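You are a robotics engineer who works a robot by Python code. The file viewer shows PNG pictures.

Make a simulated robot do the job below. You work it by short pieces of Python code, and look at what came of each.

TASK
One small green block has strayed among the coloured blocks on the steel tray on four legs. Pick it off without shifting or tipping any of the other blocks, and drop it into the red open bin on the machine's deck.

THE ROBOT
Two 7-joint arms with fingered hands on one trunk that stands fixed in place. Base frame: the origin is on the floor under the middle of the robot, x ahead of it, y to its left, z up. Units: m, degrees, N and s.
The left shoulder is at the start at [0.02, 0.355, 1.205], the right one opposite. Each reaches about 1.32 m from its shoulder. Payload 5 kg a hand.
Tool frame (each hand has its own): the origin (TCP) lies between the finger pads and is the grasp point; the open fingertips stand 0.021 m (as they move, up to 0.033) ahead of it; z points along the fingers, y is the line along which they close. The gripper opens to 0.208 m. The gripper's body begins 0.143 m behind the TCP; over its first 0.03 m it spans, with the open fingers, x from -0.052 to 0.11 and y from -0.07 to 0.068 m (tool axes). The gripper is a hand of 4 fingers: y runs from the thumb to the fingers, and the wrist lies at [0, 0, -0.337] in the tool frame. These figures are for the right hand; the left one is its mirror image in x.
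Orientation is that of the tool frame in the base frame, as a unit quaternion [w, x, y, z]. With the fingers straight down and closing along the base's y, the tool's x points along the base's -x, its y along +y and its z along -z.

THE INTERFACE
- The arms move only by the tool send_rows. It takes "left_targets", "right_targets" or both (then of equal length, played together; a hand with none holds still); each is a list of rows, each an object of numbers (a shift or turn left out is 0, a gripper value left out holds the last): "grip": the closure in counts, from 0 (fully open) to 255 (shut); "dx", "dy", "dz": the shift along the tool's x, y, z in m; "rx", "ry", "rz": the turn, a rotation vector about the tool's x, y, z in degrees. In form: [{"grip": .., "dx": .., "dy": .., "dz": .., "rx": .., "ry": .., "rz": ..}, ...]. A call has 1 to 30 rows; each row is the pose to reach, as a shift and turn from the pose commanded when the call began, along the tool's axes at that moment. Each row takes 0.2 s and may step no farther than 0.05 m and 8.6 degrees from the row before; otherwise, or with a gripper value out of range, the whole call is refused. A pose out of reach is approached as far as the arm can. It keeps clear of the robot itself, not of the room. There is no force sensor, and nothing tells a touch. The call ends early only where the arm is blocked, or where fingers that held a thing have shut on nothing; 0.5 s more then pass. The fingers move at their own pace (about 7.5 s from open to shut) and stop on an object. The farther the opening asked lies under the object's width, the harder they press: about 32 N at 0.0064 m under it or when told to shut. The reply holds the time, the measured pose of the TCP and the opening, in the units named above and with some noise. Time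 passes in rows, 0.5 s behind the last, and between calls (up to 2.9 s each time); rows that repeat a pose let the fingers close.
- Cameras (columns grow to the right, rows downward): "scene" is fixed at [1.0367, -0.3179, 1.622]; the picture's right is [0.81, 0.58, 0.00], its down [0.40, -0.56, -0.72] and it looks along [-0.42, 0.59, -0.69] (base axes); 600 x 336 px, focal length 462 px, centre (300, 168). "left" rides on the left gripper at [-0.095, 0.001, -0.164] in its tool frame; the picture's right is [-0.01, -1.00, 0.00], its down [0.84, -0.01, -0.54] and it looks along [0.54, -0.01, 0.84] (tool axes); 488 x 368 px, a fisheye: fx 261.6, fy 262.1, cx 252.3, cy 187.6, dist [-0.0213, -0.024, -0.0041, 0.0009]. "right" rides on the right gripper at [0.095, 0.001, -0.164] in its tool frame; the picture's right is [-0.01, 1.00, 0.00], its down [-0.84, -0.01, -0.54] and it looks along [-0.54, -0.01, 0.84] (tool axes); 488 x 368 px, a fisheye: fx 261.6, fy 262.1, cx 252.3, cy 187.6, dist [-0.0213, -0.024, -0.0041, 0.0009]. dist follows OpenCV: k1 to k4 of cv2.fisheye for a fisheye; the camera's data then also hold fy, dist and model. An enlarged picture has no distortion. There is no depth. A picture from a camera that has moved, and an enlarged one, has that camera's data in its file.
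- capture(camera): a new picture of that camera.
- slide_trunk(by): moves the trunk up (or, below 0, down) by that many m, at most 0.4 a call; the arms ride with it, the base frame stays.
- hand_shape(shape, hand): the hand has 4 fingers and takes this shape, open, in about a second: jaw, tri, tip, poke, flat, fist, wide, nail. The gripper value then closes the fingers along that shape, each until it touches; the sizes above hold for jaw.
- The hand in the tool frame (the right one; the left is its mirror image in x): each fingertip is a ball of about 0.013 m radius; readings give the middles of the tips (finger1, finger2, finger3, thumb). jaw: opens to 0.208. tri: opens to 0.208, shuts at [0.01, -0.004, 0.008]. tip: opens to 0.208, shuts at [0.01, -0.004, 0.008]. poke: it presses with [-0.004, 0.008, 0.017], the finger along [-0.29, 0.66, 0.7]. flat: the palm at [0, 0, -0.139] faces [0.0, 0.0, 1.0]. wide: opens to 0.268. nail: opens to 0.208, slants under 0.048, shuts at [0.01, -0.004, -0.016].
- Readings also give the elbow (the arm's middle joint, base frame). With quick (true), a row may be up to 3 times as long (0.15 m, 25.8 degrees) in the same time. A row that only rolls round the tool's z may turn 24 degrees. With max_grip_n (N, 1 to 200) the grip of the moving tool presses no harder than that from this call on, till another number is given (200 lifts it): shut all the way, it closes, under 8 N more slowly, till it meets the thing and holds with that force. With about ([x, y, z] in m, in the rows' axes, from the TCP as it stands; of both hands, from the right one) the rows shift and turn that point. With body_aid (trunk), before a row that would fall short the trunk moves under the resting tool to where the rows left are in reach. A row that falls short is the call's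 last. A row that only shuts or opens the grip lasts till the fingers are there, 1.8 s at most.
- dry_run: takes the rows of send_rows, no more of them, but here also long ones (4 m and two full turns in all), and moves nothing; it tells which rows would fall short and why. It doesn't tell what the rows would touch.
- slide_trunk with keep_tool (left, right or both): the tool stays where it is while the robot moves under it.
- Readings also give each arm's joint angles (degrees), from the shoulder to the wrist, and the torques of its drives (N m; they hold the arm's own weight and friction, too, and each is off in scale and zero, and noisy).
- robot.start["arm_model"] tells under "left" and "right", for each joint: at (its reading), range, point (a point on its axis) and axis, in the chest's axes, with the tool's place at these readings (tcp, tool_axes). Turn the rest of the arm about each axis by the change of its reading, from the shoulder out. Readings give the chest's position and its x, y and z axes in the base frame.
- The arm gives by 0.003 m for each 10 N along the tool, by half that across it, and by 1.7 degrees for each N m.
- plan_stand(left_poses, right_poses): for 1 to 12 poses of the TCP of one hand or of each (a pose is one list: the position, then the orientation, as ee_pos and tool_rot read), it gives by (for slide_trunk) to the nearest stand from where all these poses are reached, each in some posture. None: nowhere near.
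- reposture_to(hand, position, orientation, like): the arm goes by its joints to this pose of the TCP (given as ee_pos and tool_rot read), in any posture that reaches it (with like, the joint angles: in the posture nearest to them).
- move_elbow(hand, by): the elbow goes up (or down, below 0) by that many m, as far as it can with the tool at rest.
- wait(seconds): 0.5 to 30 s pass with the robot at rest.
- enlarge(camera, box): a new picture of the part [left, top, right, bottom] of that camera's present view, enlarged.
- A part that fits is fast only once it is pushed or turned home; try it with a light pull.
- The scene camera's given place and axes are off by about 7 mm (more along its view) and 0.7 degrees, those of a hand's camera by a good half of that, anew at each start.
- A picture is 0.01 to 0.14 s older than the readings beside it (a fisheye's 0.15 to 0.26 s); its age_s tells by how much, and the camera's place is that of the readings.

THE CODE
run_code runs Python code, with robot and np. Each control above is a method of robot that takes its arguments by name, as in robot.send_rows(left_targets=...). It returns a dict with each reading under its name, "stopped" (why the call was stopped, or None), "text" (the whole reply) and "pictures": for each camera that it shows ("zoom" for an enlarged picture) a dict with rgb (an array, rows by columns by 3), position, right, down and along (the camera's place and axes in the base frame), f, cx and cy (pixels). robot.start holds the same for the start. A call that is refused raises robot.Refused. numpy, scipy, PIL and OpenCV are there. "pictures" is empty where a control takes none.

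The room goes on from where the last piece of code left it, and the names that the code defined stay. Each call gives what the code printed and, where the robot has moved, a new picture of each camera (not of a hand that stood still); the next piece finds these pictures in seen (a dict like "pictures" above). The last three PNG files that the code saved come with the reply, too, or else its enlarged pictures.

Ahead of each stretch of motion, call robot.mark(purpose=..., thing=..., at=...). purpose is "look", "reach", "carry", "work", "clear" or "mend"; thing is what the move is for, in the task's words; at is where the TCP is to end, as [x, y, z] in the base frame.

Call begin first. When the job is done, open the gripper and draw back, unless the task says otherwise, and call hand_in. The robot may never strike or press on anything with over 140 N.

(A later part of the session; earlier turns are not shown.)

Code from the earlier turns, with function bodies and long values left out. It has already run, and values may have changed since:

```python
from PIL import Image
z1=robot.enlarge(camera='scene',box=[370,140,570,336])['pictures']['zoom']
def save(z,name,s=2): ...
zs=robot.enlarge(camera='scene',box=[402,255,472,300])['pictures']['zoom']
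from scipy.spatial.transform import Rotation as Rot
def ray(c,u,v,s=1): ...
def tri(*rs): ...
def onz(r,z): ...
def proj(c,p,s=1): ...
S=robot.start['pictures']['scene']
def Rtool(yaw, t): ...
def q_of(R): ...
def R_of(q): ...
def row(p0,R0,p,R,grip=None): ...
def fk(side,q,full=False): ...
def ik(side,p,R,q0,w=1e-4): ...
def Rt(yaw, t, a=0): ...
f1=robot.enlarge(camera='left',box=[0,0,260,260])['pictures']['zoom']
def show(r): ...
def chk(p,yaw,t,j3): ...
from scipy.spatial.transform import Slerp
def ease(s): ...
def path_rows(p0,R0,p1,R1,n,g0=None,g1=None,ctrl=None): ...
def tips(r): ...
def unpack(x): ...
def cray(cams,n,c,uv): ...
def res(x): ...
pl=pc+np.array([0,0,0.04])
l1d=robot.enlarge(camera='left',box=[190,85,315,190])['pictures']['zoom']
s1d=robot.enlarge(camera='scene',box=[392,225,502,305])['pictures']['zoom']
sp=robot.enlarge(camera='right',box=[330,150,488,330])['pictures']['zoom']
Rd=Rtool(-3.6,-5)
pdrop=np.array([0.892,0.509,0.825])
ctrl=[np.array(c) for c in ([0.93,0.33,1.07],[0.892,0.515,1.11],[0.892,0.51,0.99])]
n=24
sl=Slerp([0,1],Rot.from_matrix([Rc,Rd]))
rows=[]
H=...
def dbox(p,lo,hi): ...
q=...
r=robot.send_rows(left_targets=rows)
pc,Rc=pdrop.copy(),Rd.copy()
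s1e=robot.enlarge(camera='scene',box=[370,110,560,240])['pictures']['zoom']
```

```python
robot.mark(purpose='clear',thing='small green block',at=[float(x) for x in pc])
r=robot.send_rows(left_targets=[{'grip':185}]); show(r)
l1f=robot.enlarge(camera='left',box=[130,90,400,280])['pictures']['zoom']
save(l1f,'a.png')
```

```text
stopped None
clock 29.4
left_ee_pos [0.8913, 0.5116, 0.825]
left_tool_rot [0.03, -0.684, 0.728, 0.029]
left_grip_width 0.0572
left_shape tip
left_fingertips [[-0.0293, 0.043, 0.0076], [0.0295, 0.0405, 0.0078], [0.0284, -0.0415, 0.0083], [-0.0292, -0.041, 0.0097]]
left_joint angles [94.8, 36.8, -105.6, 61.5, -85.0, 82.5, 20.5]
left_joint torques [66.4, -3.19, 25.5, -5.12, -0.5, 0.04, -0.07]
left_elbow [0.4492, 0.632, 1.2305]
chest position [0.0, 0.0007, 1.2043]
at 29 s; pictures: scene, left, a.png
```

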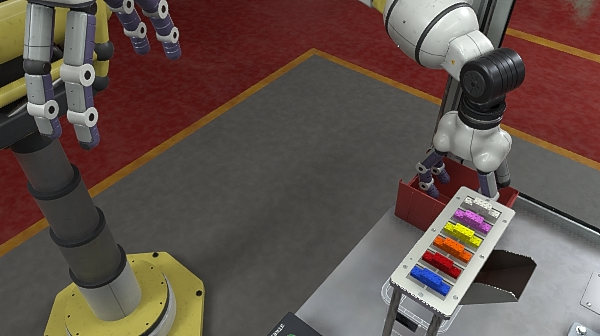

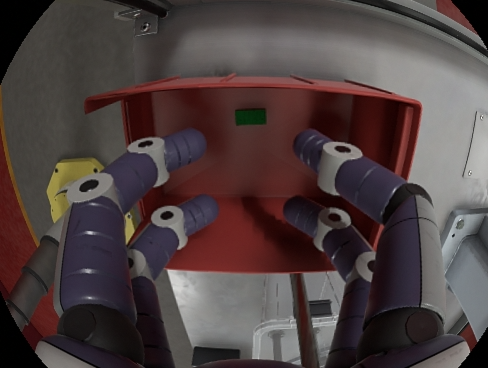

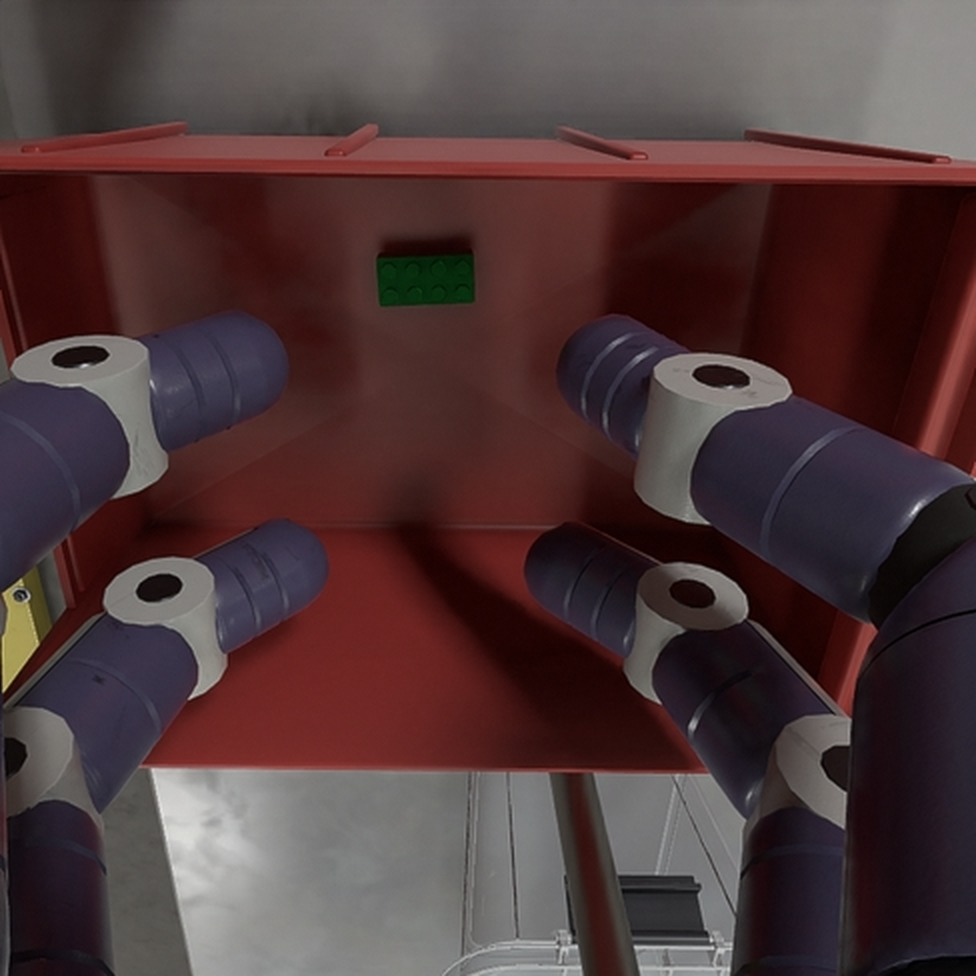

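```python
pe=np.array([0.78,0.43,1.07]); Re=Rtool(-3.6,0)
ctrl=[[0.892,0.509,0.98],[0.87,0.49,1.06]]
rows=path_rows(pc,Rc,pe,Re,16,ctrl=ctrl)
for i,w in enumerate(rows):
    pw=pc+Rc@np.array([w['dx'],w['dy'],w['dz']]); w['grip']=185.0 if pw[2]<0.90 else 0.0
d=robot.dry_run(left_targets=rows)['text']; print(d)
if d.startswith('every row'):
    robot.mark(purpose='clear',thing='red open bin',at=[float(x) for x in pe])
    r=robot.send_rows(left_targets=rows); show(r)
    e1=robot.enlarge(camera='scene',box=[370,140,570,336])['pictures']['zoom']
    e2=robot.enlarge(camera='scene',box=[402,255,472,300])['pictures']['zoom']
    def cmp(a,b,n):
        A=a['rgb'].astype(int);B=b['rgb'].astype(int)
        Image.fromarray(np.vstack([np.hstack([A,B]),np.hstack([np.clip(np.abs(A-B)*3,0,255),(A+B)//2])]).astype('uint8')).save(n)
    cmp(z1,e1,'a.png');cmp(zs,e2,'b.png')
```

```text
every row is in reach
left fingertips at the last pose, as now bent (base frame): [[0.739, 0.462, 1.062], [0.737, 0.404, 1.062], [0.819, 0.398, 1.062], [0.823, 0.456, 1.061]]
stopped None
clock 33.0
left_ee_pos [0.7817, 0.43, 1.0708]
left_tool_rot [0.002, -0.686, 0.728, -0.002]
left_grip_width 0.2076
left_shape tip
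left_fingertips [[-0.0294, 0.1169, 0.008], [0.0286, 0.1167, 0.0082], [0.0297, -0.1176, 0.0087], [-0.0286, -0.1168, 0.0074]]
left_joint angles [111.3, 44.1, -100.0, 81.9, -75.9, 96.9, 33.9]
left_joint torques [57.29, -10.19, 29.65, -6.21, -0.09, -0.11, -0.08]
left_elbow [0.3859, 0.6833, 1.3443]
chest position [-0.0003, -0.0001, 1.2046]
at 33 s; pictures: scene, left, a.png, b.png
```

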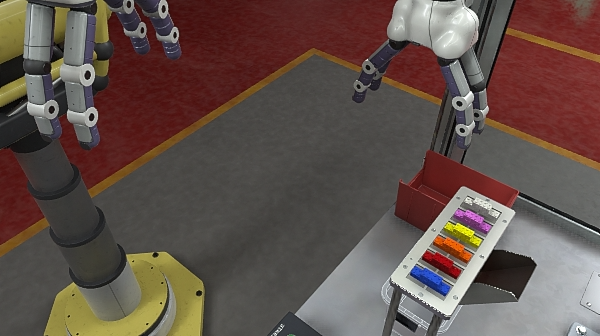

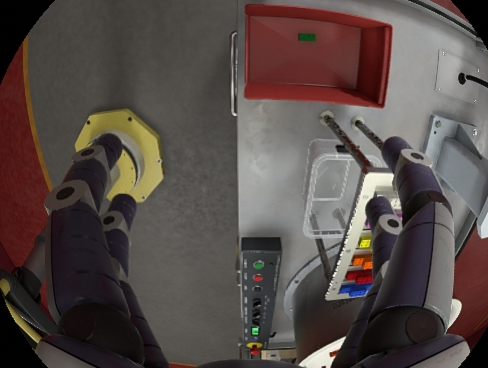

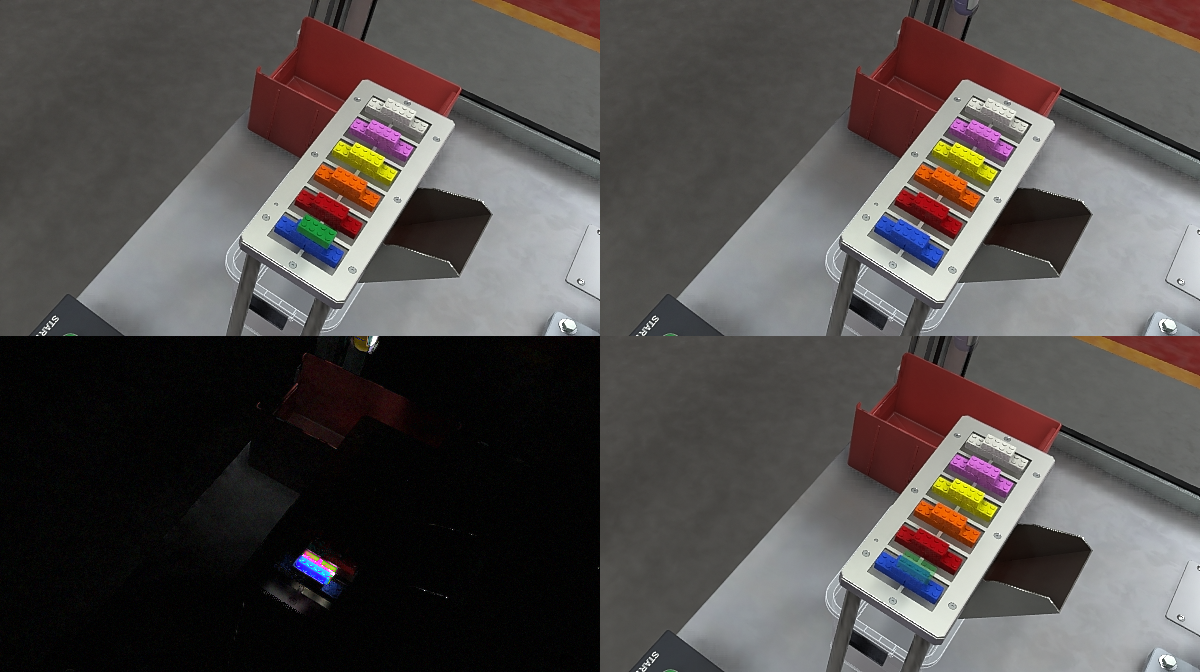

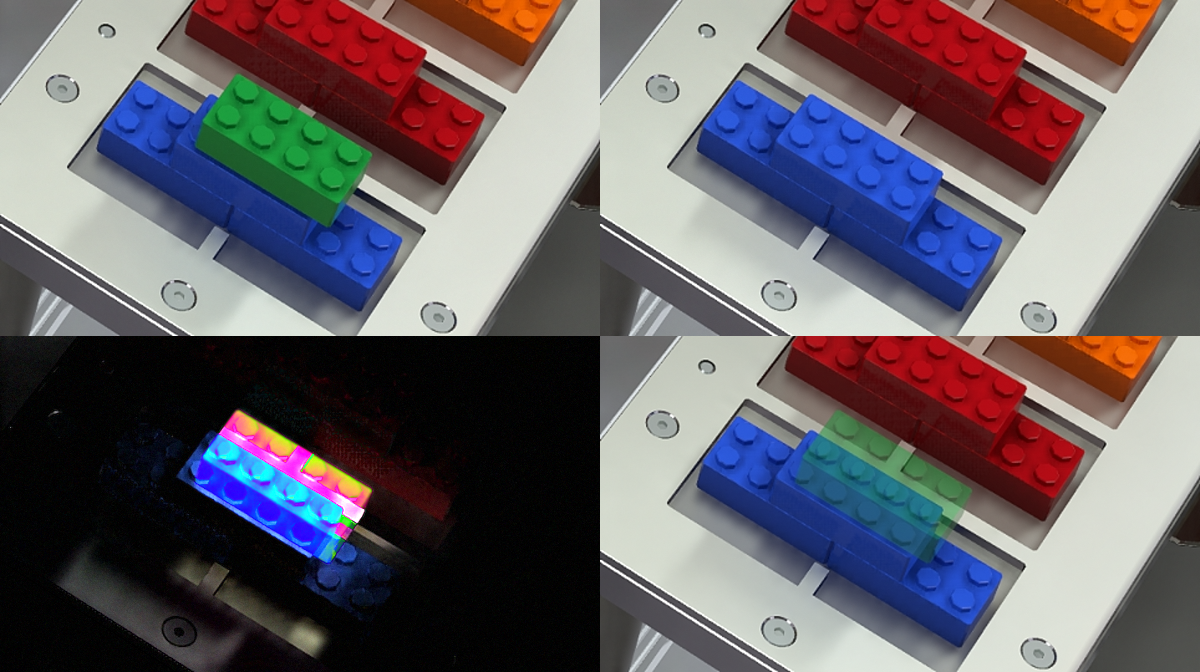

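Request:
hand_in()

```text
Handed in.
```

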